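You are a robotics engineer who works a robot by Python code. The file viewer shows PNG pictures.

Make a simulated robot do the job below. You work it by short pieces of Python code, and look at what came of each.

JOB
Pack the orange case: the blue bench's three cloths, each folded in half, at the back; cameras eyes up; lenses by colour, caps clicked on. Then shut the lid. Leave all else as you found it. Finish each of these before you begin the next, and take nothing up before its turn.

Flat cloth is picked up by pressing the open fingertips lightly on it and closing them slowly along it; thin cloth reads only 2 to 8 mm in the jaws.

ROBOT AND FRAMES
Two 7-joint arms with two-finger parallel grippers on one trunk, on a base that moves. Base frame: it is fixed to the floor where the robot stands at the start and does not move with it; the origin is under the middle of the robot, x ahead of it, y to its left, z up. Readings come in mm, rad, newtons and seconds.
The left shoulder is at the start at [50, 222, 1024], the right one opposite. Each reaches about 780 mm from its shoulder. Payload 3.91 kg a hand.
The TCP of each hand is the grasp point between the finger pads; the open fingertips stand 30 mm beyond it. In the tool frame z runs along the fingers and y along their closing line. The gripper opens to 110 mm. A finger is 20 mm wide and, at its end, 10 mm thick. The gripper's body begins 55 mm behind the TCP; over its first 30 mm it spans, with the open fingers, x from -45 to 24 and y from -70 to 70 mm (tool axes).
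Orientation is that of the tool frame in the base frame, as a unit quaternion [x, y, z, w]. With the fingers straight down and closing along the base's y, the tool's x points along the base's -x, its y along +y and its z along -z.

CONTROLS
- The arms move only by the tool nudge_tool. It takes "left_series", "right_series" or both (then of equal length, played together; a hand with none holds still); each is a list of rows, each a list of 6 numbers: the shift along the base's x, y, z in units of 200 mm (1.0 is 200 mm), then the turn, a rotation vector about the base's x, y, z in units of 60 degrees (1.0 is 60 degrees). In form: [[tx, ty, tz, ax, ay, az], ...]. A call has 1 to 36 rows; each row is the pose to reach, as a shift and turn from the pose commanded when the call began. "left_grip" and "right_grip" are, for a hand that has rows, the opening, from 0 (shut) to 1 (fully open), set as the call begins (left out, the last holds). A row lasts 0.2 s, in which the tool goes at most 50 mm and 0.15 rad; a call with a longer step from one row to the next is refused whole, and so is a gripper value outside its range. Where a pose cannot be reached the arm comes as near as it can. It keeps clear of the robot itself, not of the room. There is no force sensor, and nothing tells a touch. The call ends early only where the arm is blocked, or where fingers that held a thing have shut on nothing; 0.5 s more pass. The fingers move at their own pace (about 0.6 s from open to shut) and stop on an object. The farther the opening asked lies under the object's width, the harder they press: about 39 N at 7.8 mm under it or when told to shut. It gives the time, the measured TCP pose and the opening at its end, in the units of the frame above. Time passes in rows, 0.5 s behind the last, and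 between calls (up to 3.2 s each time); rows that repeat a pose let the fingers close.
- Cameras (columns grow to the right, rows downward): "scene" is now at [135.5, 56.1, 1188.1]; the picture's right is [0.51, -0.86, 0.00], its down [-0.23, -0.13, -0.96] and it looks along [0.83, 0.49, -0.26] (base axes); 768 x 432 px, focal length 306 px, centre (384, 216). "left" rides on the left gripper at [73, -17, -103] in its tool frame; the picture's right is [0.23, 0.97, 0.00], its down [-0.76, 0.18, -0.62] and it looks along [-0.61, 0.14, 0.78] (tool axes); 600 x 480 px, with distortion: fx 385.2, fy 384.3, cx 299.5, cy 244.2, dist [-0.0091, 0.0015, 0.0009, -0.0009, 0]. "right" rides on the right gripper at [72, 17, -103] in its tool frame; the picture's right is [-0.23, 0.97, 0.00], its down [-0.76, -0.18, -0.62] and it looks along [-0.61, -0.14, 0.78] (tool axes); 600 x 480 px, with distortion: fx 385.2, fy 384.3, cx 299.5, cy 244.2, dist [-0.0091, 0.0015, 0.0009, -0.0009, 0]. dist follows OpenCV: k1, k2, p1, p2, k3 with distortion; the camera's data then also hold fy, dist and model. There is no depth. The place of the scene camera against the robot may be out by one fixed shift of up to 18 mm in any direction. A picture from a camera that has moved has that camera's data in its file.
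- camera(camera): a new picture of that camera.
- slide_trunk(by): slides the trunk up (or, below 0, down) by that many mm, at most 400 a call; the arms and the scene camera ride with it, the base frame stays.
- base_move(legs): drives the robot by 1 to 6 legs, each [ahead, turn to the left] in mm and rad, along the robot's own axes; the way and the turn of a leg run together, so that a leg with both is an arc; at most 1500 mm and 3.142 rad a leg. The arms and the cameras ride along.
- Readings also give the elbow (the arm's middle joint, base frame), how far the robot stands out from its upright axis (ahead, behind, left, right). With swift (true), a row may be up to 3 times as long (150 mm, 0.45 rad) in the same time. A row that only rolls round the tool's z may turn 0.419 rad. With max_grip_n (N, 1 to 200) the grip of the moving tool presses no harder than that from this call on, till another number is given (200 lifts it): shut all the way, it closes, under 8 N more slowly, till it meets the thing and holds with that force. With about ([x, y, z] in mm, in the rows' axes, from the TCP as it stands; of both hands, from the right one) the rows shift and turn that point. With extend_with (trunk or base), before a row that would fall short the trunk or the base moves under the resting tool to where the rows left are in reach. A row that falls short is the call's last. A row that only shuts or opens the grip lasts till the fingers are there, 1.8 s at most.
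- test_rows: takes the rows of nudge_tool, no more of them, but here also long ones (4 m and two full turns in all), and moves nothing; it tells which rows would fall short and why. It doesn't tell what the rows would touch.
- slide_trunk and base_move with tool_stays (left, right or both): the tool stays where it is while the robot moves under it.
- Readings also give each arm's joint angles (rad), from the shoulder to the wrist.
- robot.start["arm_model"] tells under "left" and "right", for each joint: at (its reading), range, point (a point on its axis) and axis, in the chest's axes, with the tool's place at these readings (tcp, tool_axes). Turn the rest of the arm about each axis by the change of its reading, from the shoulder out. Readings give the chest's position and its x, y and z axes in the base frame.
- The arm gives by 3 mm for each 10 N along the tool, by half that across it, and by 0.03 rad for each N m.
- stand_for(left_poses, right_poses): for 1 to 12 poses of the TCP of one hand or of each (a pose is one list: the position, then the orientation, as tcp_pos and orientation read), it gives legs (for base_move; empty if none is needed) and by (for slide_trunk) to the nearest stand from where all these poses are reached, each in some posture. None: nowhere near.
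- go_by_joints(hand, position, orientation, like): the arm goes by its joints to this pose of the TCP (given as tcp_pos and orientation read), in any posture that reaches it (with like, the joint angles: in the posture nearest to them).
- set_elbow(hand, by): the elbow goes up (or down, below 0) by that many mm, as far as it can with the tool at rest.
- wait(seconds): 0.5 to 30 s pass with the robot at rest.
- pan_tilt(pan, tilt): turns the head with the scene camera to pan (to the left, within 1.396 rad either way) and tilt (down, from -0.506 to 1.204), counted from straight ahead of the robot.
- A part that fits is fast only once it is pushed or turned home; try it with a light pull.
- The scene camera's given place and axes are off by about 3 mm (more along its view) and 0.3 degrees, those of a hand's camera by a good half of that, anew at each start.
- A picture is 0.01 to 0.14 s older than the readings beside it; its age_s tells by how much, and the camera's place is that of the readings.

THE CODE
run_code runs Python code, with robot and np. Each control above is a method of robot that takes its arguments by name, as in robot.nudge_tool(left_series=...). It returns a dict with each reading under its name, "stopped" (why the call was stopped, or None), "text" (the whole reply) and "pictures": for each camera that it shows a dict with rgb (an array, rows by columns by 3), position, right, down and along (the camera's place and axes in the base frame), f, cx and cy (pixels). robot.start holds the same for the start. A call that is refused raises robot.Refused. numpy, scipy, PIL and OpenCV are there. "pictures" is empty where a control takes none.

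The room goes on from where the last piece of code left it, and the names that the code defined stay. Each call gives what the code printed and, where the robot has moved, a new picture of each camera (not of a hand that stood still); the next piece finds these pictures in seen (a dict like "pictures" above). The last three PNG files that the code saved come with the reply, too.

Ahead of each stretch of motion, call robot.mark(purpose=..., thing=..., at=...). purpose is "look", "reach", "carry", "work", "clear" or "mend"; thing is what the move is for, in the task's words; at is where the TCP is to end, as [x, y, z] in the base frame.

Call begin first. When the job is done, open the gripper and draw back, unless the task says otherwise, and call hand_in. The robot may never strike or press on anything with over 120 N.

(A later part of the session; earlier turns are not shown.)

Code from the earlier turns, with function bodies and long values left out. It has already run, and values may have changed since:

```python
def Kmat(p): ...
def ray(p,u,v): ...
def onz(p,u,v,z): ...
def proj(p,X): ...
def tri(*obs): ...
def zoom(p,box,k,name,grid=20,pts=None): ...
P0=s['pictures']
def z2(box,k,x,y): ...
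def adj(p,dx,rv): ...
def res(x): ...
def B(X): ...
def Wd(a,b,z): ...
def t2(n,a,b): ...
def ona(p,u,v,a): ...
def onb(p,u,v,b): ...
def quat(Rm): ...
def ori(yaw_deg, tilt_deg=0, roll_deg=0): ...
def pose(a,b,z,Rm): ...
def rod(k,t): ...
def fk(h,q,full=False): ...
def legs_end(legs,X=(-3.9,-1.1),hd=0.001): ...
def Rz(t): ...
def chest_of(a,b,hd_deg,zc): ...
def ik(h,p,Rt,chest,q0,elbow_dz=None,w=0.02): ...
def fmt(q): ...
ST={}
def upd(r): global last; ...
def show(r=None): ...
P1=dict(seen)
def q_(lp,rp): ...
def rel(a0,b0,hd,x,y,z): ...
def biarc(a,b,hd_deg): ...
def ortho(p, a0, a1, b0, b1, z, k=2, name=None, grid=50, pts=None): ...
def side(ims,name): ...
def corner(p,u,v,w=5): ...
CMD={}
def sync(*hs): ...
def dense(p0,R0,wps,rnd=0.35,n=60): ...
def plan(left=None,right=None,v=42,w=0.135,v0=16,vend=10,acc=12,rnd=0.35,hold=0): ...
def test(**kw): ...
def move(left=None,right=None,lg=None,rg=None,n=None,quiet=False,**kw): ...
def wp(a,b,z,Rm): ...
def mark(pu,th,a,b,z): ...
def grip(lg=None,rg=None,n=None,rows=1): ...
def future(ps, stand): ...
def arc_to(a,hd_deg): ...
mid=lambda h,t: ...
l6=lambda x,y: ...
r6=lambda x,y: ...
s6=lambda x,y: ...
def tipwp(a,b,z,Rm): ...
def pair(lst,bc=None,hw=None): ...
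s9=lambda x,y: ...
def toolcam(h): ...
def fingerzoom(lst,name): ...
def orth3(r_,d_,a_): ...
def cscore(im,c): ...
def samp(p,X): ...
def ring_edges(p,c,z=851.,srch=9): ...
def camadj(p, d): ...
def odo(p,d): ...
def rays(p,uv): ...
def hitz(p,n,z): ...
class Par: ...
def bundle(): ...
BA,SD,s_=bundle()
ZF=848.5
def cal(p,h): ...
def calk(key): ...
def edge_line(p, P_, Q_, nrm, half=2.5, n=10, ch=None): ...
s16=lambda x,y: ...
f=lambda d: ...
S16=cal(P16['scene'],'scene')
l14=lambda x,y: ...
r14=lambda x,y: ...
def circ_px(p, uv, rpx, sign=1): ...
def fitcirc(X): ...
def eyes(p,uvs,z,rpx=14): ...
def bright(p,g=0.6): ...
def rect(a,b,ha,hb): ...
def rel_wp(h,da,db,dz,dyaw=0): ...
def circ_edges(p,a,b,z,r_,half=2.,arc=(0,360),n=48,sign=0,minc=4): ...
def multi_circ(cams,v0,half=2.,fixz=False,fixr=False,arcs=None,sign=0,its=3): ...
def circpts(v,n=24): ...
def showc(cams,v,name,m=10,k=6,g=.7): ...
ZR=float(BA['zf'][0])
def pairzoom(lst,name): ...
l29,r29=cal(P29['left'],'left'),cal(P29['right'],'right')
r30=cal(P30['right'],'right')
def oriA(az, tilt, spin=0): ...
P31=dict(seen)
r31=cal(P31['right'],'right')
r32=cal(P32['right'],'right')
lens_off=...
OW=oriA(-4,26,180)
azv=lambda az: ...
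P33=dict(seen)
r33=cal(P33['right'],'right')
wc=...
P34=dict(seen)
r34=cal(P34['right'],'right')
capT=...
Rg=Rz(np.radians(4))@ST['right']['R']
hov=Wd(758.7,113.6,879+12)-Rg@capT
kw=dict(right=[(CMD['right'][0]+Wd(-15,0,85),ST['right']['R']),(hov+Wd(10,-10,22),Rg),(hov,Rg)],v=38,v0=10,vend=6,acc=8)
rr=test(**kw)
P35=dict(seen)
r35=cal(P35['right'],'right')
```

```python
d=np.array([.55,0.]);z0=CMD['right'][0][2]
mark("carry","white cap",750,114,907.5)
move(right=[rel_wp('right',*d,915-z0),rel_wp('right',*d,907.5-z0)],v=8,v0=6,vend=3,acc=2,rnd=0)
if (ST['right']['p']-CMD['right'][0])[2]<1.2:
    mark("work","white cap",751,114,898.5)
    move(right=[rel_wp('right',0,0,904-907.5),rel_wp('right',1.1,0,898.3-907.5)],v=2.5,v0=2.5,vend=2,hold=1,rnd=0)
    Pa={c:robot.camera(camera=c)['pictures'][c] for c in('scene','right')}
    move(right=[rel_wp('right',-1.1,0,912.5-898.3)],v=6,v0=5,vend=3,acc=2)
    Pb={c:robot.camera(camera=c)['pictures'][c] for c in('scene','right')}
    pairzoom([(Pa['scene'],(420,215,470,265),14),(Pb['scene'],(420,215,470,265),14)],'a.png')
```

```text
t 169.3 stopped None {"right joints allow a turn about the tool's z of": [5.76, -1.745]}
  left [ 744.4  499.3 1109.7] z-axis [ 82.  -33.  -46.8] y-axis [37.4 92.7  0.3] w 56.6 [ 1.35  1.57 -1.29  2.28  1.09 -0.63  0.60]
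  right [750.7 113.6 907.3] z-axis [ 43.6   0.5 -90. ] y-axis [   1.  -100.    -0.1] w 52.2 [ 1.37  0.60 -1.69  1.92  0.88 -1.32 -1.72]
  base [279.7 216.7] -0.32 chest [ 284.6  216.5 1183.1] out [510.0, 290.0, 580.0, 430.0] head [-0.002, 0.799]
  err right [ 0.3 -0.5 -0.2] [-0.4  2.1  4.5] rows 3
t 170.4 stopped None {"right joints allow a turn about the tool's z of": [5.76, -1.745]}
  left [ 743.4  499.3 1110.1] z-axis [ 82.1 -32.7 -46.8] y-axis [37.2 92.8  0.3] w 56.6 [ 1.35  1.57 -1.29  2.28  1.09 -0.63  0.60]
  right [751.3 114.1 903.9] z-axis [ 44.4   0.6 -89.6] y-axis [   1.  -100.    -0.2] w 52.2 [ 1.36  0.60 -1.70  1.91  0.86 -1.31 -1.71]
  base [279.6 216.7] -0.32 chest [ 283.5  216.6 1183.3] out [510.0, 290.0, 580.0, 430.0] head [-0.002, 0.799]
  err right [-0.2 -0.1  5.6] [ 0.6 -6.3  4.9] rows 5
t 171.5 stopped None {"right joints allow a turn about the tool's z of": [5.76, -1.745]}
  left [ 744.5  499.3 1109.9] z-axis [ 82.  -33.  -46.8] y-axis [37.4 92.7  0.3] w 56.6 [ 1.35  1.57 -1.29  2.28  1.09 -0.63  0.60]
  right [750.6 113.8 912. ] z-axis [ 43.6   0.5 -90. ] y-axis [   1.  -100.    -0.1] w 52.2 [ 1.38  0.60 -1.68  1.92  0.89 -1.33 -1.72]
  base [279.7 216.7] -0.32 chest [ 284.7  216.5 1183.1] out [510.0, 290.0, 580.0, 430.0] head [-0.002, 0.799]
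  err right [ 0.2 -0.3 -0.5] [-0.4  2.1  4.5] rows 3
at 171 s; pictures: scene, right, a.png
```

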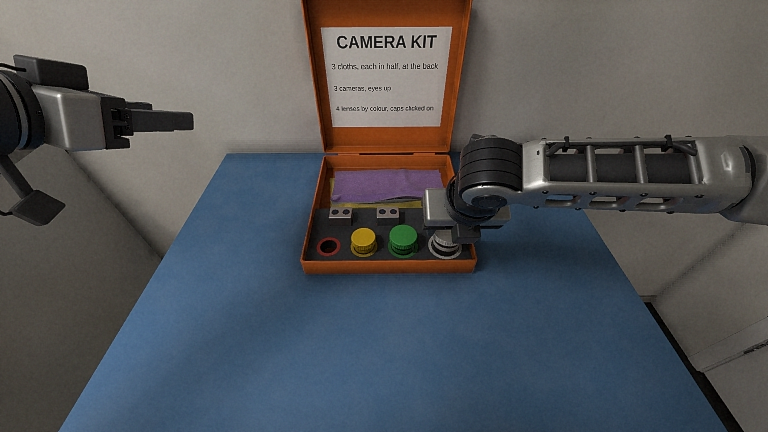

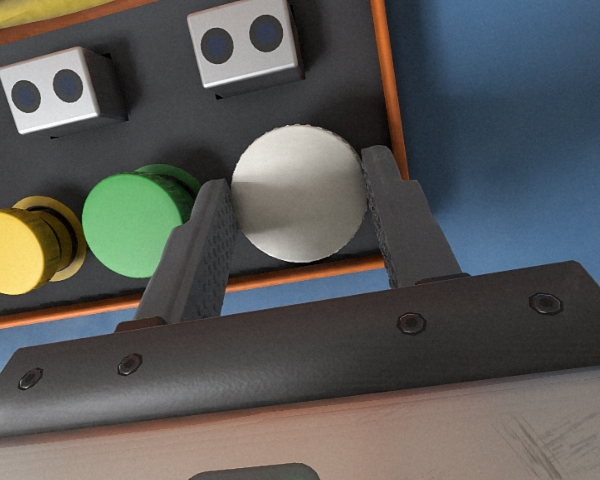

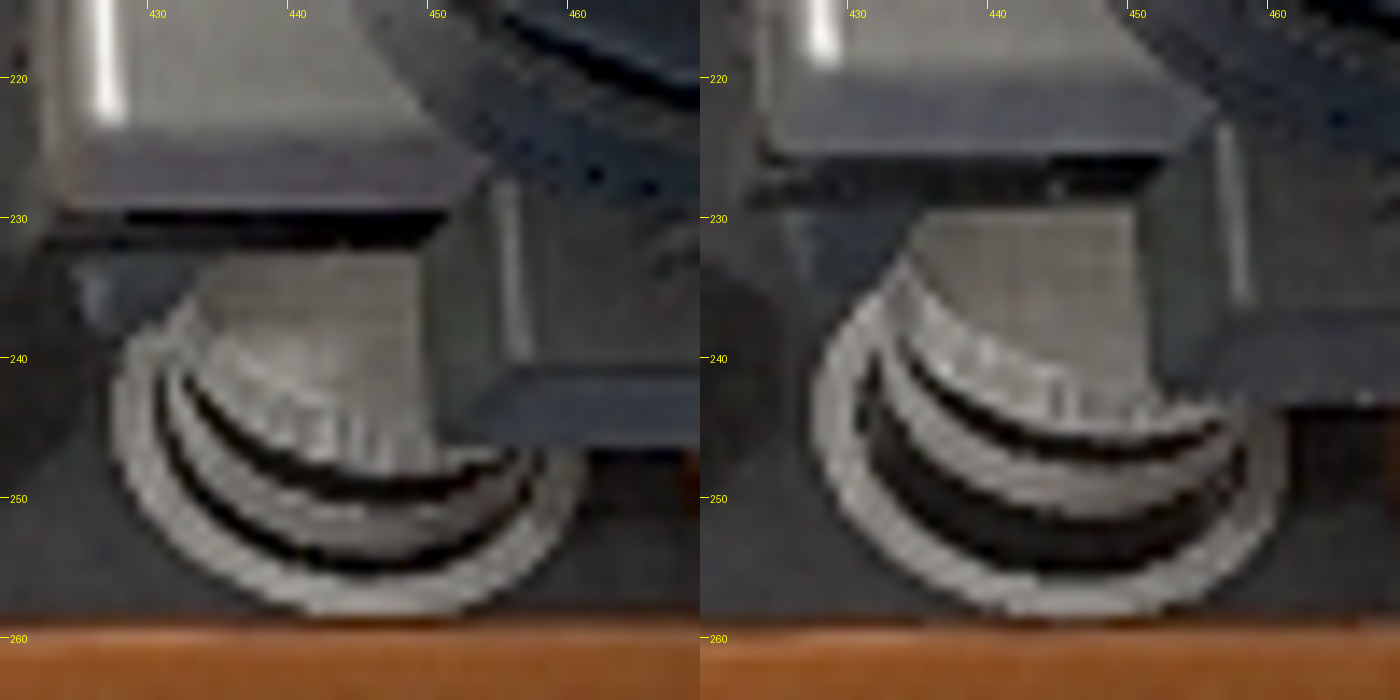

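```python
pb=B(onz(S16,525.6,160.2,821));u_=pb[:2]-B(S16['position'])[:2];u_/=np.linalg.norm(u_);red0=pb[:2]+14*u_;print('red by head camera',red0)
bt=multi_circ([r29],(red0[0]-1,red0[1],821.2,14),half=3,fixz=True,fixr=True,arcs=[(150,250)]);print(bt)
o,dd=ray(S16,529.4,143.8);t_=np.dot(Wd(*bt[0][:2],0)[:2]-o[:2],dd[:2])/np.dot(dd[:2],dd[:2]);print('top',B(o+t_*dd))
red0=bt[0][:2]
mark("clear","white cap",750,114,904)
move(right=[rel_wp('right',0,0,903.6-CMD['right'][0][2])],v=5,v0=5,vend=3,acc=2)
grip(rg=63,n=30)
ORd=oriA(-10,50,180);DZ=150
hovR=tipwp(*(red0-22*azv(-10)),895,ORd)
kw=dict(right=[(CMD['right'][0]+Wd(-5,0,60),CMD['right'][1]),(hovR[0]+[0,0,DZ],ORd)],v=42,v0=10,vend=12,acc=9)
rr=test(**kw)
mark("reach","red lens",*B(hovR[0]))
if 'every row is in reach' in rr['text']:
    move(**kw)
    upd(robot.slide_trunk(by=-DZ));show();sync()
```

```text
red by head camera [1063.6 -143.5]
(array([1061.6, -139. ,  821.2,   14. ]), 0.14, [36])
top [1063.  -136.4  861.5]
t 172.1 stopped None {"right joints allow a turn about the tool's z of": [5.76, -1.745]}
  left [ 744.5  499.2 1109.7] z-axis [ 82.  -33.  -46.8] y-axis [37.4 92.7  0.3] w 56.6 [ 1.35  1.57 -1.29  2.28  1.09 -0.63  0.60]
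  right [751.  113.6 903.4] z-axis [ 43.6   0.5 -90. ] y-axis [   1.  -100.    -0.1] w 52.2 [ 1.36  0.60 -1.69  1.91  0.87 -1.31 -1.72]
  base [279.7 216.7] -0.32 chest [ 284.7  216.5 1183.1] out [510.0, 290.0, 580.0, 430.0] head [-0.002, 0.799]
  err right [ 0.6 -0.5 -0.2] [-0.4  2.1  4.5] rows 2
t 172.9 stopped None {"right joints allow a turn about the tool's z of": [5.76, -1.745]}
  left [ 744.4  499.2 1109.7] z-axis [ 82.  -33.  -46.8] y-axis [37.4 92.7  0.3] w 56.6 [ 1.35  1.57 -1.29  2.28  1.09 -0.63  0.60]
  right [751.1 113.7 903.5] z-axis [ 43.6   0.7 -90. ] y-axis [   1.  -100.    -0.3] w 63.1 [ 1.36  0.60 -1.69  1.91  0.87 -1.31 -1.72]
  base [279.7 216.7] -0.32 chest [ 284.6  216.5 1183.2] out [510.0, 290.0, 580.0, 430.0] head [-0.002, 0.799]
  err right [ 0.7 -0.4 -0.1]
13 rows: every row is in reach
t 176.0 stopped None {"right joints allow a turn about the tool's z of": [6.283, -0.524]}
  left [ 744.4  499.2 1109.7] z-axis [ 82.2 -32.7 -46.7] y-axis [37.2 92.8  0.3] w 56.6 [ 1.36  1.56 -1.28  2.28  1.10 -0.64  0.59]
  right [1017.1 -131.4 1064.2] z-axis [ 75.4 -13.3 -64.3] y-axis [-17.5 -98.5  -0.1] w 63.1 [ 1.56  0.60 -1.50  0.85  1.08 -0.83 -2.55]
  base [279.7 216.7] -0.32 chest [ 284.6  216.5 1179.6] out [770.0, 290.0, 580.0, 430.0] head [-0.002, 0.799]
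  err right [-0.2 -0.2 -0.1] [ 0.9  0.7 -1.1] rows 13
t 178.3 stopped None {}
  left [744.3 499.1 960.6] z-axis [ 82.2 -32.7 -46.7] y-axis [37.2 92.8  0.3] w 56.6 [ 1.35  1.57 -1.29  2.28  1.09 -0.63  0.60]
  right [1017.2 -131.8  915.3] z-axis [ 75.4 -13.4 -64.3] y-axis [-17.7 -98.4  -0.2] w 63.1 [ 1.56  0.60 -1.52  0.85  1.09 -0.82 -2.54]
  base [279.7 216.7] -0.32 chest [ 284.6  216.5 1033.3] out [770.0, 290.0, 580.0, 430.0] head [-0.002, 0.799]
at 178 s; pictures: scene, right, left
```

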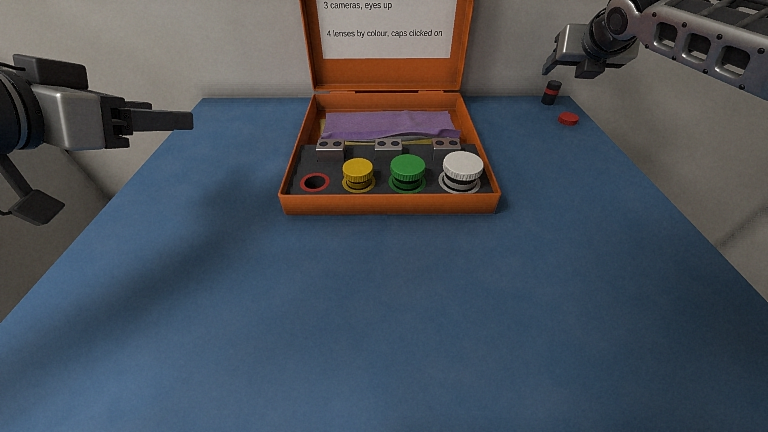

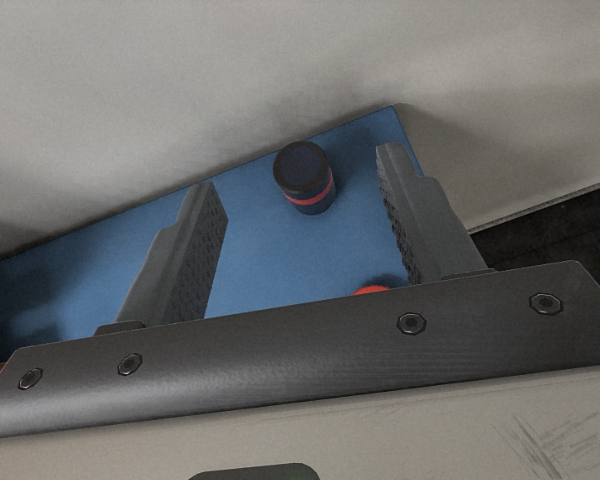

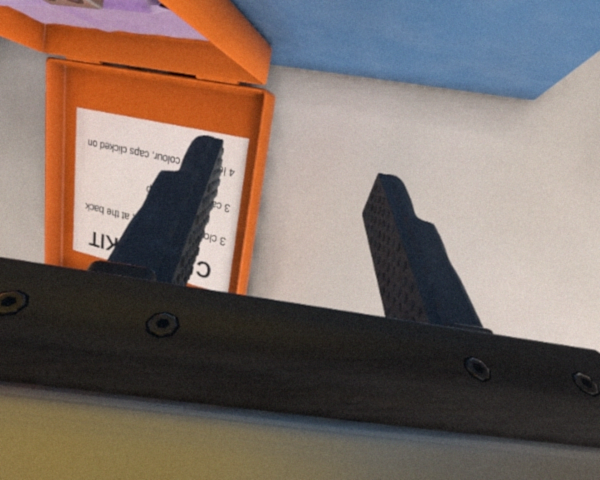

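```python
P36=dict(seen);r36=cal(P36['right'],'right')
with np.printoptions(precision=2):
    bt=multi_circ([r36,r29],(*red0,821.3,14),half=2.5,fixz=True,fixr=True,arcs=[(110,230),(150,250)]);print('bottom',bt)
    tp=multi_circ([r36],(*bt[0][:2],863,13.8),half=2.5,fixr=True,arcs=[(-100,80)]);print('top',tp)
    print('glass',multi_circ([r36],(*tp[0][:2],863,10),half=1.5,fixz=True))
side([ortho(bright(r36,.5),1030,1100,-170,-110,z,8,'img',grid=10,pts=circpts((*bt[0][:2],0,14),16)) for z in(821,863)],'a.png')
print('wall/bench edge',B(onz(r36,395,103,821)),B(onz(r36,250,165,821)))
for t in(50,54,57):
    Ot=oriA(-10,t,180);w_=tipwp(*(bt[0][:2]+6.5*azv(-10)),851,Ot)
    q,e,el=ik('right',*w_,ST['chest'],ST['right']['q'],None,w=.05);print(t,fmt(q),round(e,1));test(right=[w_])
```

```text
bottom (array([1061.02, -138.95,  821.3 ,   14.  ]), 0.17, [48, 37])
top (array([1059.42, -139.  ,  865.71,   13.8 ]), 0.04, [48])
glass (array([1061.27, -138.83,  863.  ,   10.1 ]), 0.09, [48])
wall/bench edge [1095.7 -204.7  821. ] [1092.6 -108.3  821. ]
50 [ 1.47  0.41 -1.46  0.47  1.19 -0.68 -2.77] 0.0
3 rows: every row is in reach
54 [ 1.46  0.48 -1.52  0.61  1.08 -0.62 -2.60] 0.0
3 rows: every row is in reach
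57 [ 1.45  0.51 -1.53  0.69  0.98 -0.57 -2.48] 0.0
3 rows: every row is in reach
at 178 s; pictures: scene, a.png
```

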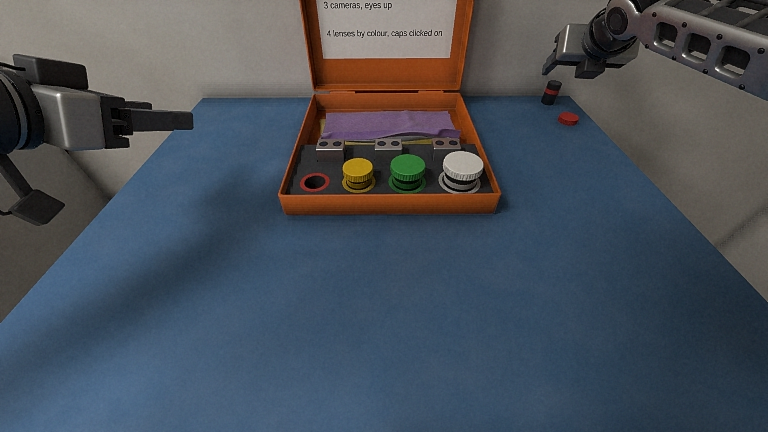

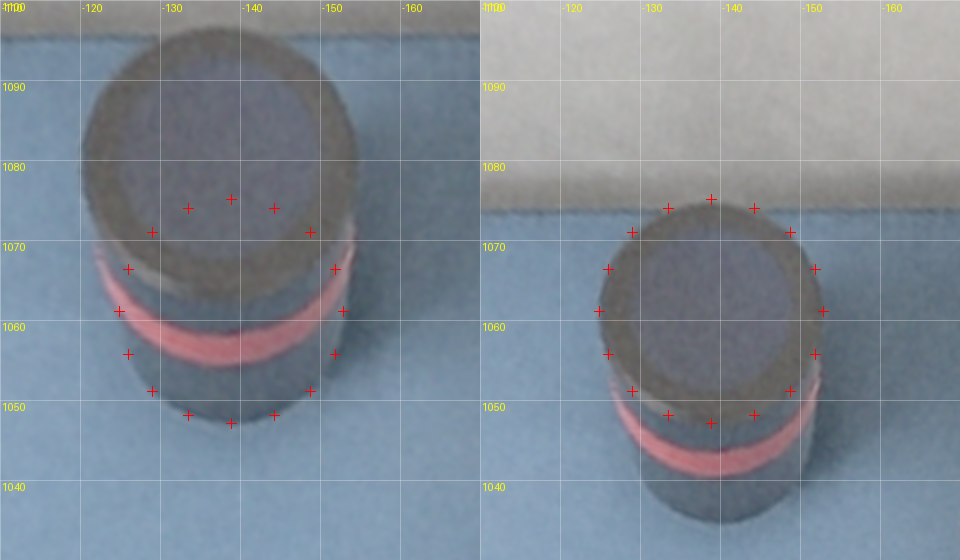

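```python
red=np.array([1061.2,-138.9]);ORd=oriA(-10,51,180)
kw=dict(right=[tipwp(*(red+0*azv(-10)),866,ORd),tipwp(*(red+6.5*azv(-10)),852.5,ORd)],v=14,v0=8,vend=4,acc=3)
mark("reach","red lens",*B(kw['right'][-1][0]))
move(rg=44,**kw)
pr=cal(robot.camera(camera='right')['pictures']['right'],'right')
g_=multi_circ([pr],(*red,863,10),half=1.8,fixz=True);lt=ST['right']['R'].T@(Wd(*g_[0][:3])-ST['right']['p']);print(g_,lt)
if abs(lt[1])<2 and np.abs(ST['right']['p']-CMD['right'][0]).max()<2: grip(rg=0,n=25)
```

```text
t 179.9 stopped None {"right joints allow a turn about the tool's z of": [5.934, -0.175]}
  left [744.4 499.2 959.5] z-axis [ 82.  -33.  -46.8] y-axis [37.4 92.7  0.3] w 56.6 [ 1.35  1.57 -1.29  2.28  1.08 -0.63  0.60]
  right [1044.6 -135.7  869.9] z-axis [ 76.5 -13.7 -63. ] y-axis [-17.3 -98.5   0.5] w 44.0 [ 1.47  0.42 -1.47  0.50  1.16 -0.67 -2.73]
  base [279.7 216.7] -0.32 chest [ 284.7  216.6 1033.2] out [800.0, 290.0, 580.0, 400.0] head [-0.002, 0.799]
  err right [-0.1  0.3 -1.5] [-4.9  1.5  0.8] rows 6
(array([1061.2, -138.8,  863. ,   10.1]), 0.08, [48]) [ 5.3  0.1 17.5]
t 180.9 stopped None {"right joints allow a turn about the tool's z of": [5.934, -0.175]}
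  left [744.3 499.1 959.5] z-axis [ 82.  -33.  -46.8] y-axis [37.4 92.7  0.3] w 56.6 [ 1.35  1.57 -1.29  2.28  1.08 -0.63  0.60]
  right [1044.5 -135.3  870.2] z-axis [ 76.7 -13.7 -62.6] y-axis [-17.4 -98.5   0.3] w 26.6 [ 1.47  0.43 -1.48  0.52  1.15 -0.67 -2.72]
  base [279.7 216.7] -0.32 chest [ 284.6  216.5 1033.2] out [790.0, 290.0, 580.0, 400.0] head [-0.002, 0.799]
  err right [-0.2  0.7 -1.2]
at 181 s; pictures: scene, right
```

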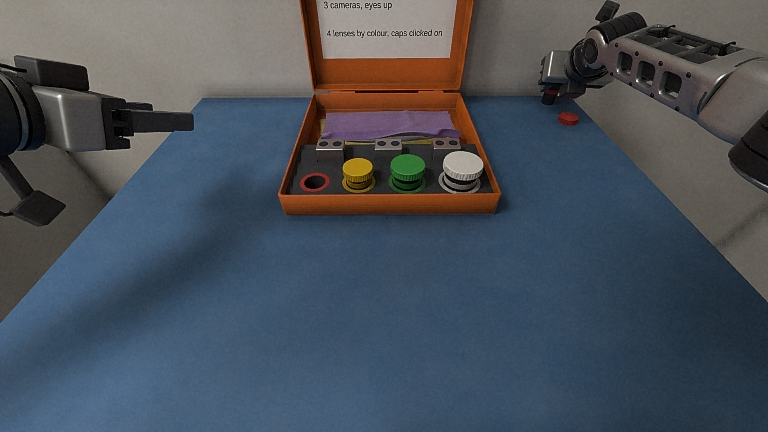

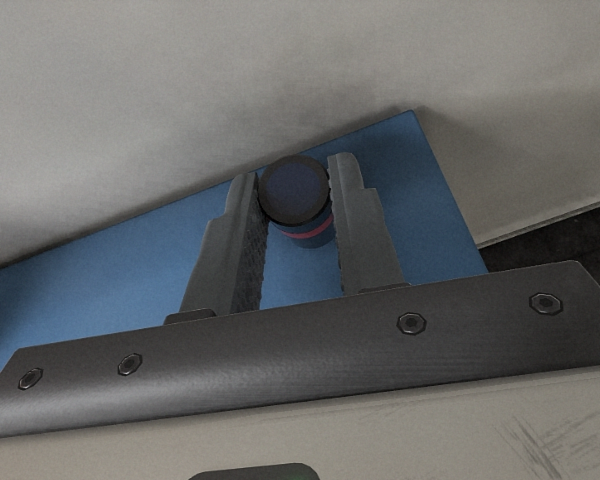

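```python
P37=dict(seen);r37=cal(P37['right'],'right')
with np.printoptions(precision=2):
    g_=multi_circ([r37],(*red,863,10),half=1.8,fixz=True);print(g_)
    print('bottom',multi_circ([r37],(*g_[0][:2],821.3,14),half=1.5,fixz=True,fixr=True,arcs=[(120,220)]))
    oT=ST['right']['R'].T@(Wd(*g_[0][:2],821.)-ST['right']['p']);print(oT)
R_=ST['right']['R'].copy();Rg=Rz(np.radians(25))@R_
tgt=Wd(*BA['red'][:2],ZF+3.5)-Rg@oT
sync('right')
kw=dict(right=[(CMD['right'][0]+Wd(-25,5,85),R_),(tgt+Wd(8,-12,58),Rg),(tgt,Rg)],v=40,v0=8,vend=5,acc=7)
rr=test(**kw)
mark("carry","red lens",*B(tgt))
if 'every row is in reach' in rr['text']: move(**kw)
```

```text
(array([1061.29, -138.57,  863.  ,   10.16]), 0.12, [48])
bottom (array([1060.68, -139.06,  821.3 ,   14.  ]), 0.04, [48])
[-27.63   0.2   44.17]
20 rows: every row is in reach
t 185.3 stopped None {"right joints allow a turn about the tool's z of": [4.014, -2.094]}
  left [744.4 499.1 959.4] z-axis [ 82.  -33.  -46.8] y-axis [37.4 92.7  0.3] w 56.6 [ 1.36  1.57 -1.29  2.28  1.09 -0.63  0.59]
  right [741.5 318.7 900.4] z-axis [ 75.3  20.4 -62.6] y-axis [ 26.1 -96.5  -0. ] w 26.6 [ 1.59  0.06 -1.63  1.82  0.68 -1.47 -1.57]
  base [279.7 216.7] -0.32 chest [ 284.6  216.5 1031.7] out [500.0, 290.0, 580.0, 290.0] head [-0.002, 0.799]
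  err right [ 0.3 -0.6 -0.8] [2.6 0.7 2.5] rows 20
at 185 s; pictures: scene, right
```

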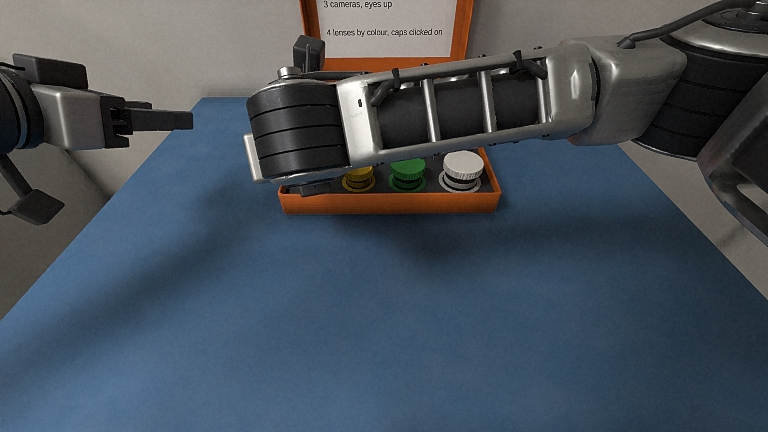

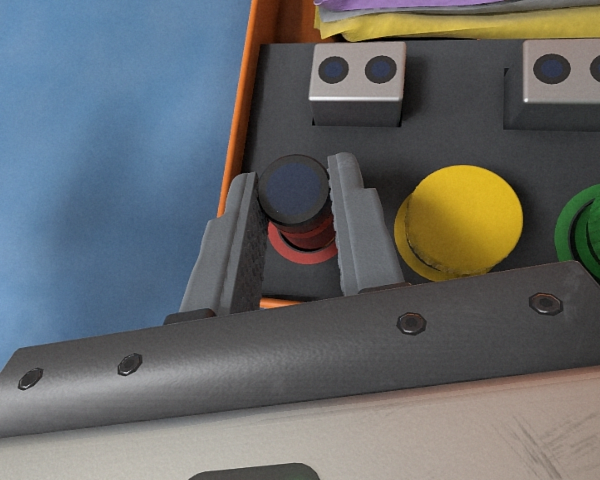

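```python
P38=dict(seen);r38=cal(P38['right'],'right')
with np.printoptions(precision=2):
    lb=B(ST['right']['p']+ST['right']['R']@oT);print('bottom by grasp',lb)
    g_=multi_circ([r38],(lb[0],lb[1],lb[2]+42,10),half=1.5,fixz=True);print('glass',g_)
    bt=multi_circ([r38],(lb[0]-.5,lb[1]-.4,lb[2]+.3,14),half=1.,fixz=True,fixr=True,arcs=[(150,240)]);print('bottom',bt)
    rg_=multi_circ([r38],(*BA['red'][:2],ZR,BA['red'][2]),half=1.8,fixz=True,fixr=True,arcs=[(115,225)]);print('ring',rg_)
    print('yellow ring off',multi_circ([r38],(*BA['yellow'][:2],ZR,BA['yellow'][2]),half=1.8,fixz=True,fixr=True,arcs=[(70,170)])[0][:2]-BA['yellow'][:2])
    ey38=eyes(r38,[(333,69),(380,69)],870.1,15);print('slot 1 eyes',ey38)
side([ortho(bright(r38),730,785,298,350,z,12,'img',grid=5,pts=circpts((*c,0,r_),24)) for z,c,r_ in((ZR,rg_[0][:2],15),(lb[2],rg_[0][:2],14))],'a.png')
```

```text
bottom by grasp [758.07 323.   851.2 ]
glass (array([757.73, 322.97, 893.2 ,  10.19]), 0.1, [48])
bottom (array([757.2 , 322.43, 851.5 ,  14.  ]), 0.16, [47])
ring (array([757.54, 323.9 , 848.64,  21.1 ]), 0.02, [48])
yellow ring off [-0.38  0.26]
slot 1 eyes (array([823.71, 306.14]), np.float64(90.24830000690129), np.float64(21.107703243507725), array([7.02, 7.02]))
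at 185 s; pictures: a.png
```

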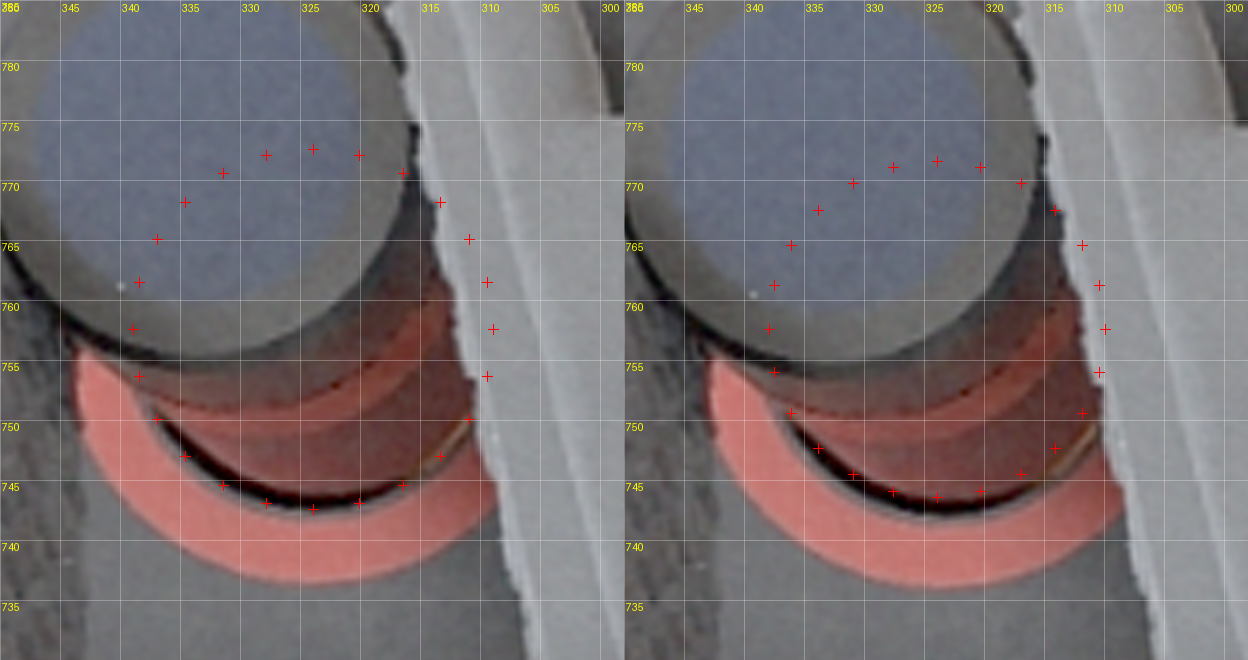

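```python
d=np.array([.1,1.1])
mark("carry","red lens",741.5,320,877)
e0=(ST['right']['p']-CMD['right'][0])[2]
move(right=[rel_wp('right',*d,-.8),rel_wp('right',*d,-8.5)],v=3,v0=2,vend=3,acc=1,rnd=0)
if (ST['right']['p']-CMD['right'][0])[2]-e0<1.2:
    move(right=[rel_wp('right',0,0,876.6-ST['right']['p'][2])],v=6,v0=5,vend=3,acc=3)
```

```text
t 186.4 stopped None {"right joints allow a turn about the tool's z of": [4.189, -2.094]}
  left [744.3 499.1 959.4] z-axis [ 82.  -33.  -46.8] y-axis [37.4 92.7  0.3] w 56.6 [ 1.36  1.57 -1.29  2.28  1.09 -0.63  0.59]
  right [741.5 320.4 893. ] z-axis [ 75.3  20.4 -62.6] y-axis [ 26.1 -96.5  -0. ] w 26.6 [ 1.58  0.06 -1.65  1.82  0.67 -1.46 -1.56]
  base [279.7 216.7] -0.32 chest [ 284.6  216.5 1031.7] out [500.0, 290.0, 580.0, 290.0] head [-0.002, 0.799]
  err right [ 0.1 -0.   0.3] [2.6 0.7 2.5] rows 4
t 187.6 stopped None {"right joints allow a turn about the tool's z of": [4.014, -2.094]}
  left [744.3 499.1 959.4] z-axis [ 82.  -33.  -46.8] y-axis [37.4 92.7  0.3] w 56.6 [ 1.36  1.57 -1.29  2.28  1.09 -0.63  0.59]
  right [741.7 320.3 876.3] z-axis [ 75.3  20.4 -62.6] y-axis [ 26.1 -96.5  -0. ] w 26.6 [ 1.55  0.05 -1.68  1.81  0.63 -1.45 -1.54]
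  base [279.7 216.7] -0.32 chest [ 284.6  216.5 1031.7] out [500.0, 290.0, 580.0, 290.0] head [-0.002, 0.799]
  err right [ 0.3 -0.1 -0. ] [2.6 0.7 2.5] rows 4
at 188 s; pictures: scene, right
```

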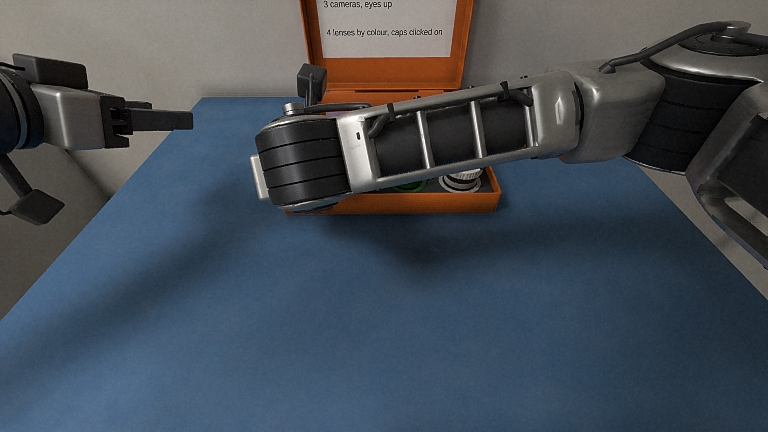

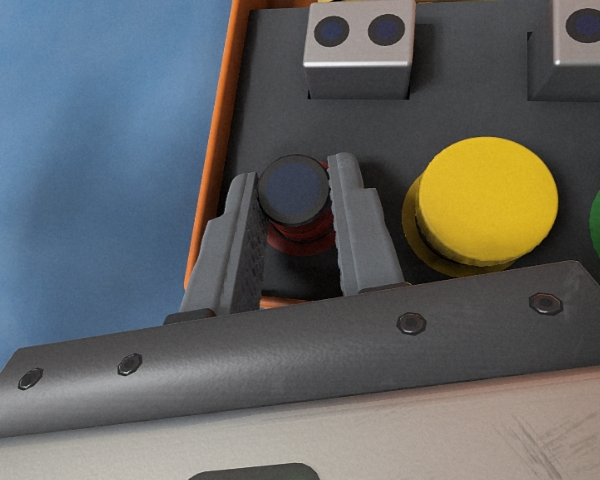

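```python
mark("clear","red lens",741.7,320.3,876)
grip(rg=36,n=25)
r39=cal(robot.camera(camera='right')['pictures']['right'],'right')
with np.printoptions(precision=2):
    g_=multi_circ([r39],(757.6,323.8,869,10.1),half=1.5,fixz=True);print('glass',g_)
    ey=eyes(r39,[(332,30),(385,29)],870.1,17);print(ey)
    R_FROM_EYES=g_[0][:2]-ey[0];print(R_FROM_EYES)
rcap=np.array([979.4,-148.4]);OC=oriA(-12,28,180)
sync('right')
kw=dict(right=[(CMD['right'][0]+Wd(-8,-2,60),CMD['right'][1]),tipwp(945,-110,905,oriA(-9,31,180)),tipwp(*(rcap+4.7*azv(-12)),855,OC)],v=42,v0=10,vend=7,acc=8)
rr=test(**kw)
mark("reach","red cap",*B(kw['right'][-1][0]))
if 'every row is in reach' in rr['text']: move(**kw)
```

```text
t 188.1 stopped None {"right joints allow a turn about the tool's z of": [4.014, -2.094]}
  left [744.3 499.1 959.4] z-axis [ 82.  -33.  -46.8] y-axis [37.4 92.7  0.3] w 56.6 [ 1.36  1.57 -1.29  2.28  1.09 -0.63  0.59]
  right [741.8 320.3 876.2] z-axis [ 75.3  20.4 -62.6] y-axis [ 26.1 -96.5  -0. ] w 36.5 [ 1.55  0.05 -1.68  1.81  0.63 -1.45 -1.54]
  base [279.7 216.7] -0.32 chest [ 284.6  216.5 1031.7] out [500.0, 290.0, 580.0, 290.0] head [-0.002, 0.799]
  err right [ 0.4 -0.1 -0.1]
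glass (array([757.95, 324.23, 869.  ,  10.09]), 0.07, [48])
(array([823.84, 306.14]), np.float64(90.28571248918317), np.float64(21.12592233429044), array([7.05, 7.04]))
[-65.89  18.09]
18 rows: every row is in reach
t 192.2 stopped None {"right joints allow a turn about the tool's z of": [5.76, -0.175]}
  left [744.2 499.1 959.6] z-axis [ 82.2 -32.7 -46.7] y-axis [37.2 92.8  0.3] w 56.6 [ 1.35  1.57 -1.29  2.28  1.09 -0.63  0.60]
  right [ 970.1 -147.1  881.3] z-axis [ 45.6  -9.5 -88.5] y-axis [-20.5 -97.9  -0.1] w 36.5 [ 1.56  0.56 -1.46  0.70  1.32 -1.18 -2.77]
  base [279.7 216.7] -0.32 chest [ 284.5  216.6 1032.5] out [720.0, 290.0, 580.0, 420.0] head [-0.002, 0.799]
  err right [-0.2 -0.7 -0.2] [1.9 3.8 2.9] rows 18
at 192 s; pictures: scene, right
```

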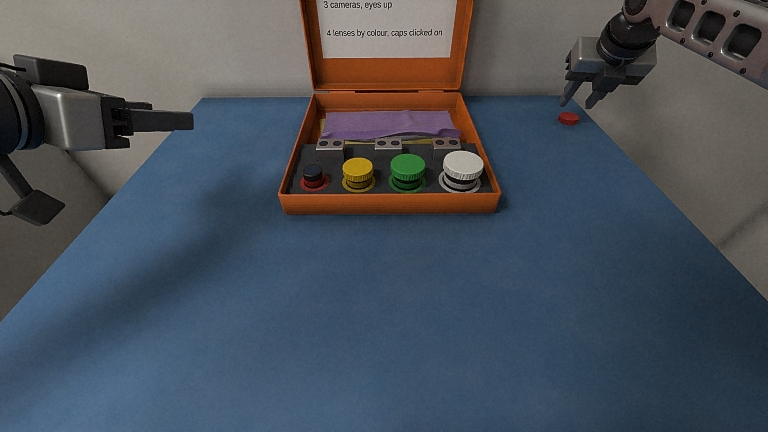

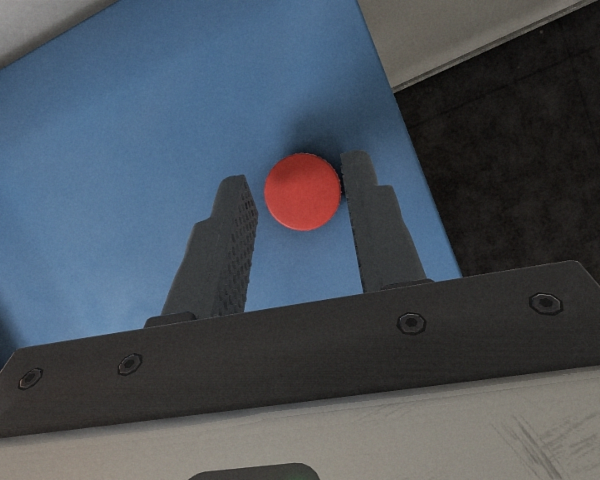

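```python
P40=dict(seen);r40=cal(P40['right'],'right')
with np.printoptions(precision=2):
    rc=multi_circ([r40],(*rcap,830.8,17.9),half=2.,fixz=True,arcs=[(20,230)]);print('red cap',rc)
sync('right')
kw=dict(right=[tipwp(*(rc[0][:2]+4.7*azv(-12)),838,OC),tipwp(*(rc[0][:2]+4.7*azv(-12)),826.9,OC)],v=8,v0=5,vend=3,acc=2)
rr=test(**kw)
mark("reach","red cap",*B(kw['right'][-1][0]))
if 'every row is in reach' in rr['text']:
    move(rg=48,**kw)
    if (ST['right']['p']-CMD['right'][0])[2]<1.2: grip(rg=0,n=30)
```

```text
red cap (array([ 979.37, -148.34,  830.8 ,   17.82]), 0.04, [48])
5 rows: every row is in reach
t 193.5 stopped None {"right joints allow a turn about the tool's z of": [5.76, -0.175]}
  left [744.3 499.1 959.4] z-axis [ 82.  -33.  -46.8] y-axis [37.4 92.7  0.3] w 56.6 [ 1.35  1.57 -1.29  2.28  1.09 -0.63  0.60]
  right [ 970.2 -146.2  853.9] z-axis [ 46.4 -10.2 -88. ] y-axis [-20.5 -97.9   0.5] w 47.6 [ 1.51  0.57 -1.46  0.73  1.29 -1.12 -2.74]
  base [279.7 216.7] -0.32 chest [ 284.6  216.5 1032.5] out [720.0, 290.0, 580.0, 420.0] head [-0.002, 0.799]
  err right [-0.   0.2  0.5] [-6.6 -5.3  3.4] rows 5
t 194.6 stopped None {"right joints allow a turn about the tool's z of": [5.76, -0.175]}
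  left [744.3 499.1 959.5] z-axis [ 82.  -33.  -46.8] y-axis [37.4 92.7  0.3] w 56.6 [ 1.35  1.57 -1.29  2.28  1.09 -0.63  0.60]
  right [ 970.3 -145.6  853.8] z-axis [ 45.7 -10.3 -88.4] y-axis [-20.7 -97.8   0.7] w 34.4 [ 1.51  0.56 -1.46  0.71  1.30 -1.13 -2.75]
  base [279.7 216.7] -0.32 chest [ 284.6  216.5 1032.5] out [720.0, 290.0, 580.0, 420.0] head [-0.002, 0.799]
  err right [0.1 0.8 0.4]
at 195 s; pictures: scene, right
```

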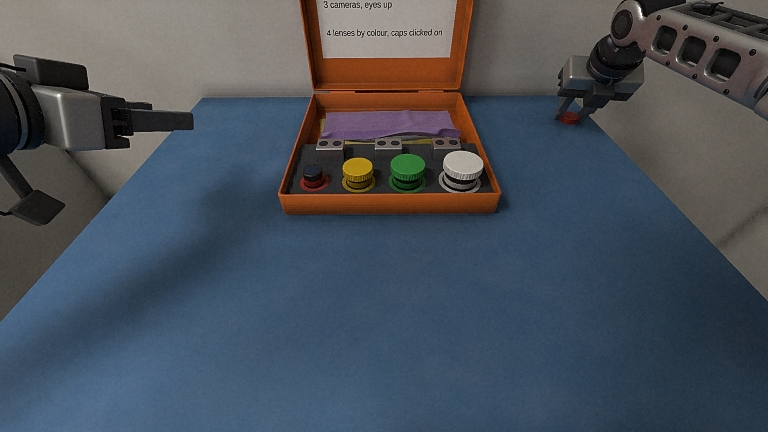

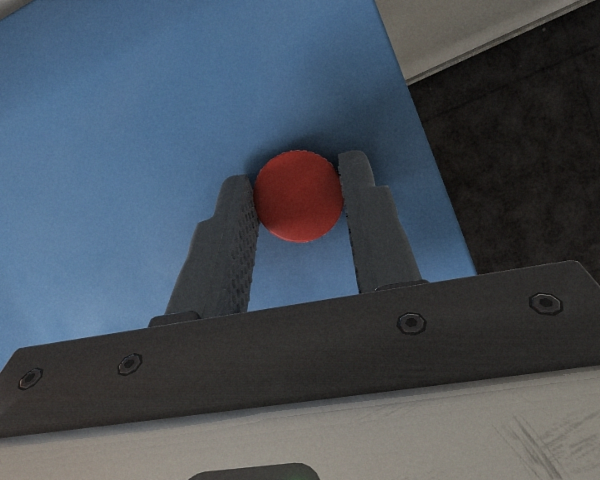

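```python
P41=dict(seen);r41=cal(P41['right'],'right')
with np.printoptions(precision=2):
    c_=multi_circ([r41],(979.4,-148.2,830.8,17.85),half=1.5,fixz=True,arcs=[(110,230)],fixr=True);print('cap',c_)
    capT=ST['right']['R'].T@(Wd(*c_[0][:2],821.)-ST['right']['p']);print(capT)
R_=oriA(-12,27.7,180);Rg=Rz(np.radians(20))@R_
hov=Wd(757.9,324.1,869+12)-Rg@capT
sync('right')
kw=dict(right=[(CMD['right'][0]+Wd(-18,4,100),R_),(hov+Wd(8,-14,38),Rg),(hov,Rg)],v=40,v0=10,vend=6,acc=8)
rr=test(**kw)
mark("carry","red cap",*B(hov))
if 'every row is in reach' in rr['text']: move(**kw)
```

```text
cap (array([ 978.97, -147.94,  830.8 ,   17.85]), 0.04, [48])
[-7.44  0.24 33.18]
19 rows: every row is in reach
t 198.8 stopped None {"right joints allow a turn about the tool's z of": [5.236, -1.222]}
  left [744.3 499.  959.5] z-axis [ 82.  -33.  -46.8] y-axis [37.4 92.7  0.3] w 56.6 [ 1.35  1.57 -1.29  2.28  1.09 -0.63  0.60]
  right [748.5 322.5 912.9] z-axis [ 46.6   6.6 -88.2] y-axis [ 13.6 -99.1  -0.2] w 34.4 [ 1.69 -0.04 -1.54  1.49  1.20 -1.52 -1.75]
  base [279.7 216.7] -0.32 chest [ 284.6  216.5 1032.3] out [500.0, 290.0, 580.0, 290.0] head [-0.002, 0.799]
  err right [-0.7 -0.6 -0.9] [ 3.3 -6.1 -3.3] rows 19
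at 199 s; pictures: scene, right
```

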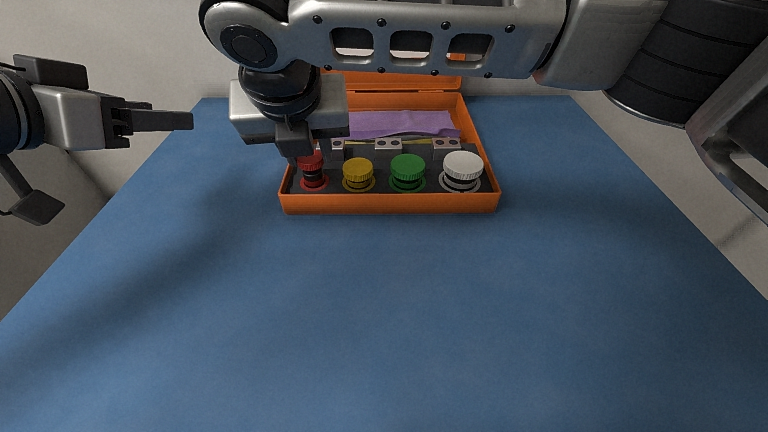

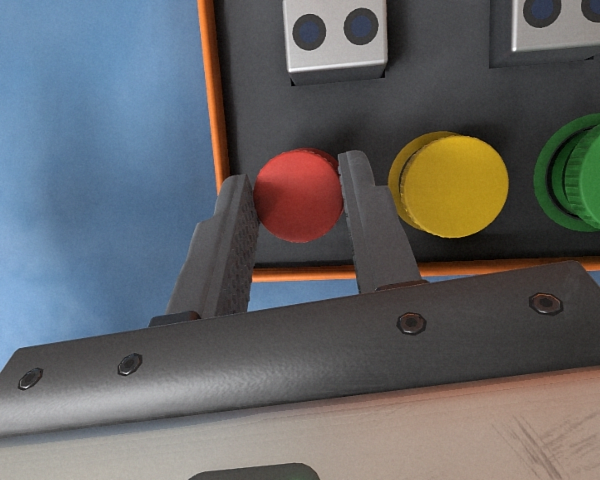

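```python
P42=dict(seen);r42=cal(P42['right'],'right')
with np.printoptions(precision=2):
    ey=eyes(r42,[(309,32),(361,26)],870.1,18);print(ey)
    cb=B(ST['right']['p']+ST['right']['R']@capT)
    c_=multi_circ([r42],(cb[0],cb[1],cb[2]+9.8,17.85),half=1.5,fixz=True,arcs=[(130,245)],fixr=True);print('cap',c_,cb)
    d=ey[0]+R_FROM_EYES-c_[0][:2];print(d)
zc=ST['right']['p'][2]-(cb[2]-869);zs=zc-7.6;e0=(ST['right']['p']-CMD['right'][0])[2];print('touch',zc,'seat',zs)
if np.linalg.norm(d)<2:
    z0=ST['right']['p'][2]
    mark("carry","red cap",749,323,zc-4)
    move(right=[rel_wp('right',*d,zc+3.5-z0),rel_wp('right',*d,zc-4-z0)],v=7,v0=4,vend=3,acc=2,rnd=0)
    if (ST['right']['p']-CMD['right'][0])[2]<1.2:
        mark("work","red cap",750,323,zs-5.8);z0=CMD['right'][0][2]
        move(right=[rel_wp('right',0,0,zs-z0),rel_wp('right',1.1,.15,zs-5.8-z0)],v=2.5,v0=2.5,vend=2,hold=1,rnd=0)
        Pa={c:robot.camera(camera=c)['pictures'][c] for c in('scene','right')}
        move(right=[rel_wp('right',-1.1,-.15,14)],v=6,v0=5,vend=3,acc=2)
        Pb={c:robot.camera(camera=c)['pictures'][c] for c in('scene','right')}
        pairzoom([(Pa['scene'],(290,145,340,200),14),(Pb['scene'],(290,145,340,200),14)],'a.png')
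```

```text
(array([823.72, 306.19]), np.float64(90.24536406783356), np.float64(21.087892516963677), array([6.97, 6.99]))
cap (array([757.27, 323.49, 889.92,  17.85]), 0.07, [48]) [757.45 323.56 880.12]
[0.57 0.79]
touch 901.7760610017772 seat 894.1760610017772
t 200.0 stopped None {"right joints allow a turn about the tool's z of": [5.236, -1.222]}
  left [744.4 499.2 959.2] z-axis [ 82.2 -32.7 -46.7] y-axis [37.2 92.8  0.3] w 56.6 [ 1.35  1.57 -1.29  2.28  1.09 -0.63  0.60]
  right [749.5 324.  897.8] z-axis [ 46.6   6.7 -88.2] y-axis [ 13.8 -99.   -0.2] w 34.4 [ 1.66 -0.04 -1.56  1.49  1.18 -1.50 -1.74]
  base [279.7 216.7] -0.32 chest [ 284.7  216.6 1032.2] out [500.0, 290.0, 580.0, 290.0] head [-0.002, 0.799]
  err right [-0.1  0.1 -0.9] [ 2.9 -6.  -1.4] rows 4
t 201.4 stopped None {"right joints allow a turn about the tool's z of": [5.236, -1.222]}
  left [743.5 498.9 959.9] z-axis [ 82.2 -32.7 -46.7] y-axis [37.2 92.8  0.3] w 56.6 [ 1.35  1.57 -1.29  2.28  1.08 -0.62  0.60]
  right [749.7 323.5 894. ] z-axis [ 46.9   6.6 -88.1] y-axis [ 13.6 -99.1  -0.2] w 34.4 [ 1.66 -0.04 -1.58  1.49  1.18 -1.48 -1.72]
  base [279.7 216.7] -0.32 chest [ 283.7  216.3 1033.6] out [500.0, 290.0, 580.0, 290.0] head [-0.002, 0.799]
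  err right [-1.  -0.5  5.6] [ 3.2 -9.9 -3.5] rows 6
t 202.3 stopped None {"right joints allow a turn about the tool's z of": [5.236, -1.222]}
  left [744.4 499.  959.7] z-axis [ 82.2 -32.7 -46.7] y-axis [37.2 92.8  0.3] w 56.6 [ 1.35  1.57 -1.29  2.28  1.08 -0.63  0.60]
  right [749.8 323.3 901.9] z-axis [ 46.2   6.2 -88.5] y-axis [ 13.5 -99.1   0.1] w 34.4 [ 1.68 -0.04 -1.57  1.49  1.20 -1.50 -1.74]
  base [279.7 216.7] -0.32 chest [ 284.6  216.4 1033.4] out [500.0, 290.0, 580.0, 290.0] head [-0.002, 0.799]
  err right [ 0.1 -0.6 -0.5] [-0.3 -1.5 -4.4] rows 3
at 202 s; pictures: scene, right, a.png
```

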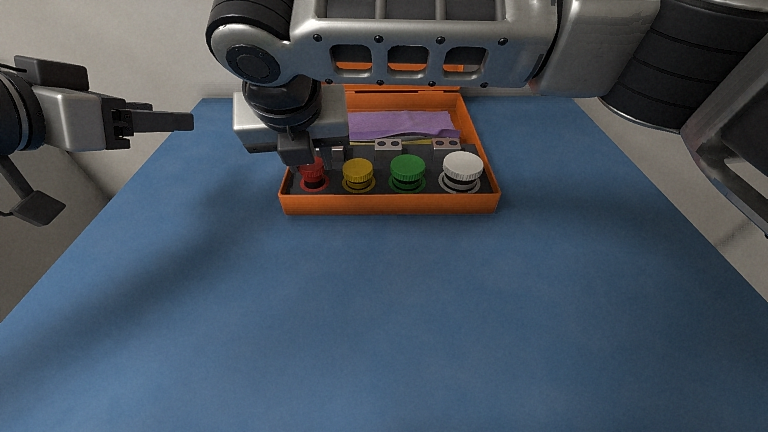

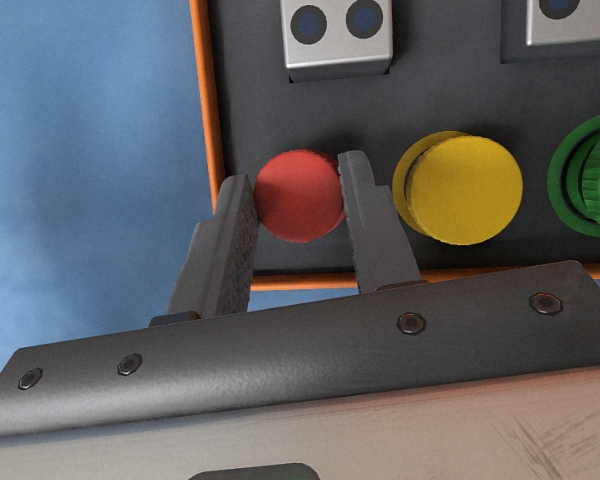

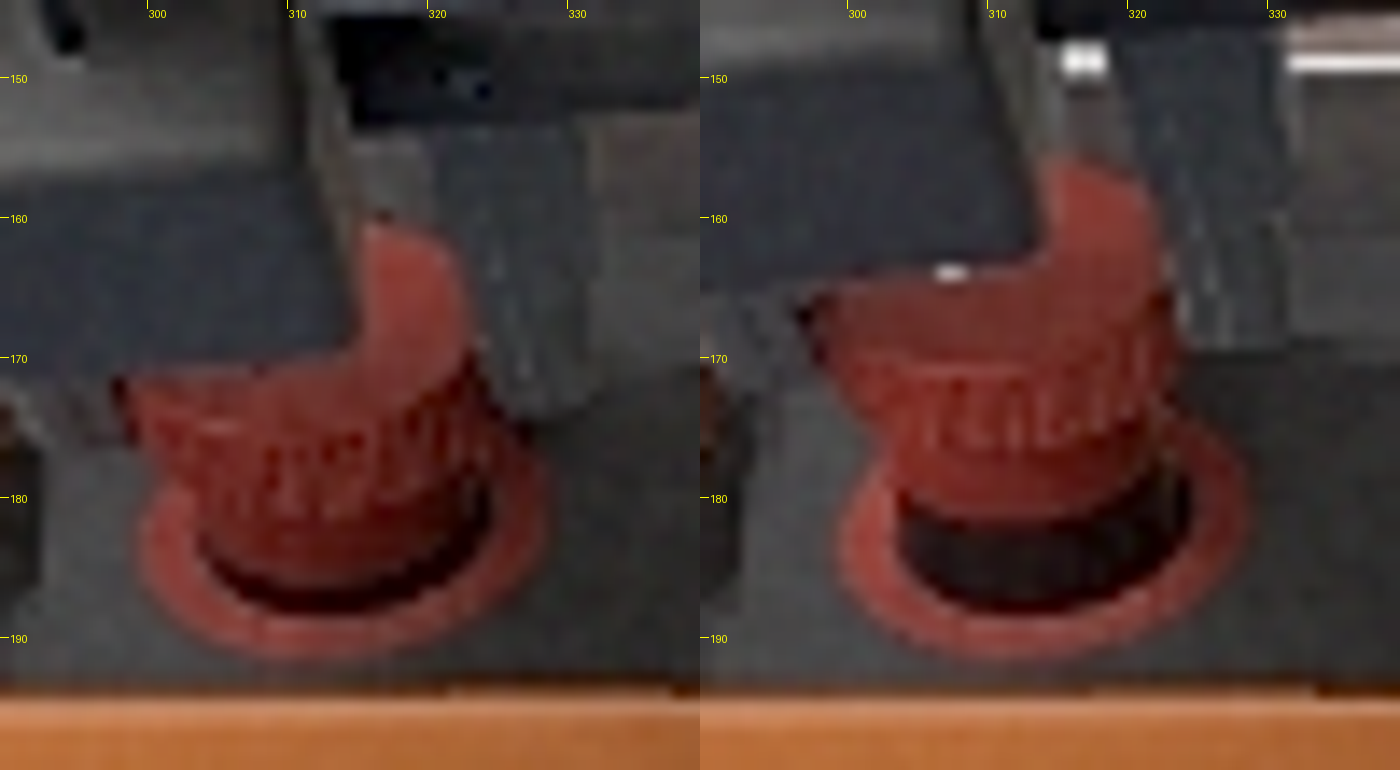

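```python
l31=cal(P31['left'],'left');l36=cal(P36['left'],'left')
zoom(bright(l31),(40,150,290,250),6,'a.png',grid=10)
zoom(P1['scene'],(355,150,475,190),10,'b.png',grid=10);zoom(P0['scene'],(355,115,475,155),10,'c.png',grid=10)
```

```text
at 202 s; pictures: a.png, b.png, c.png
```

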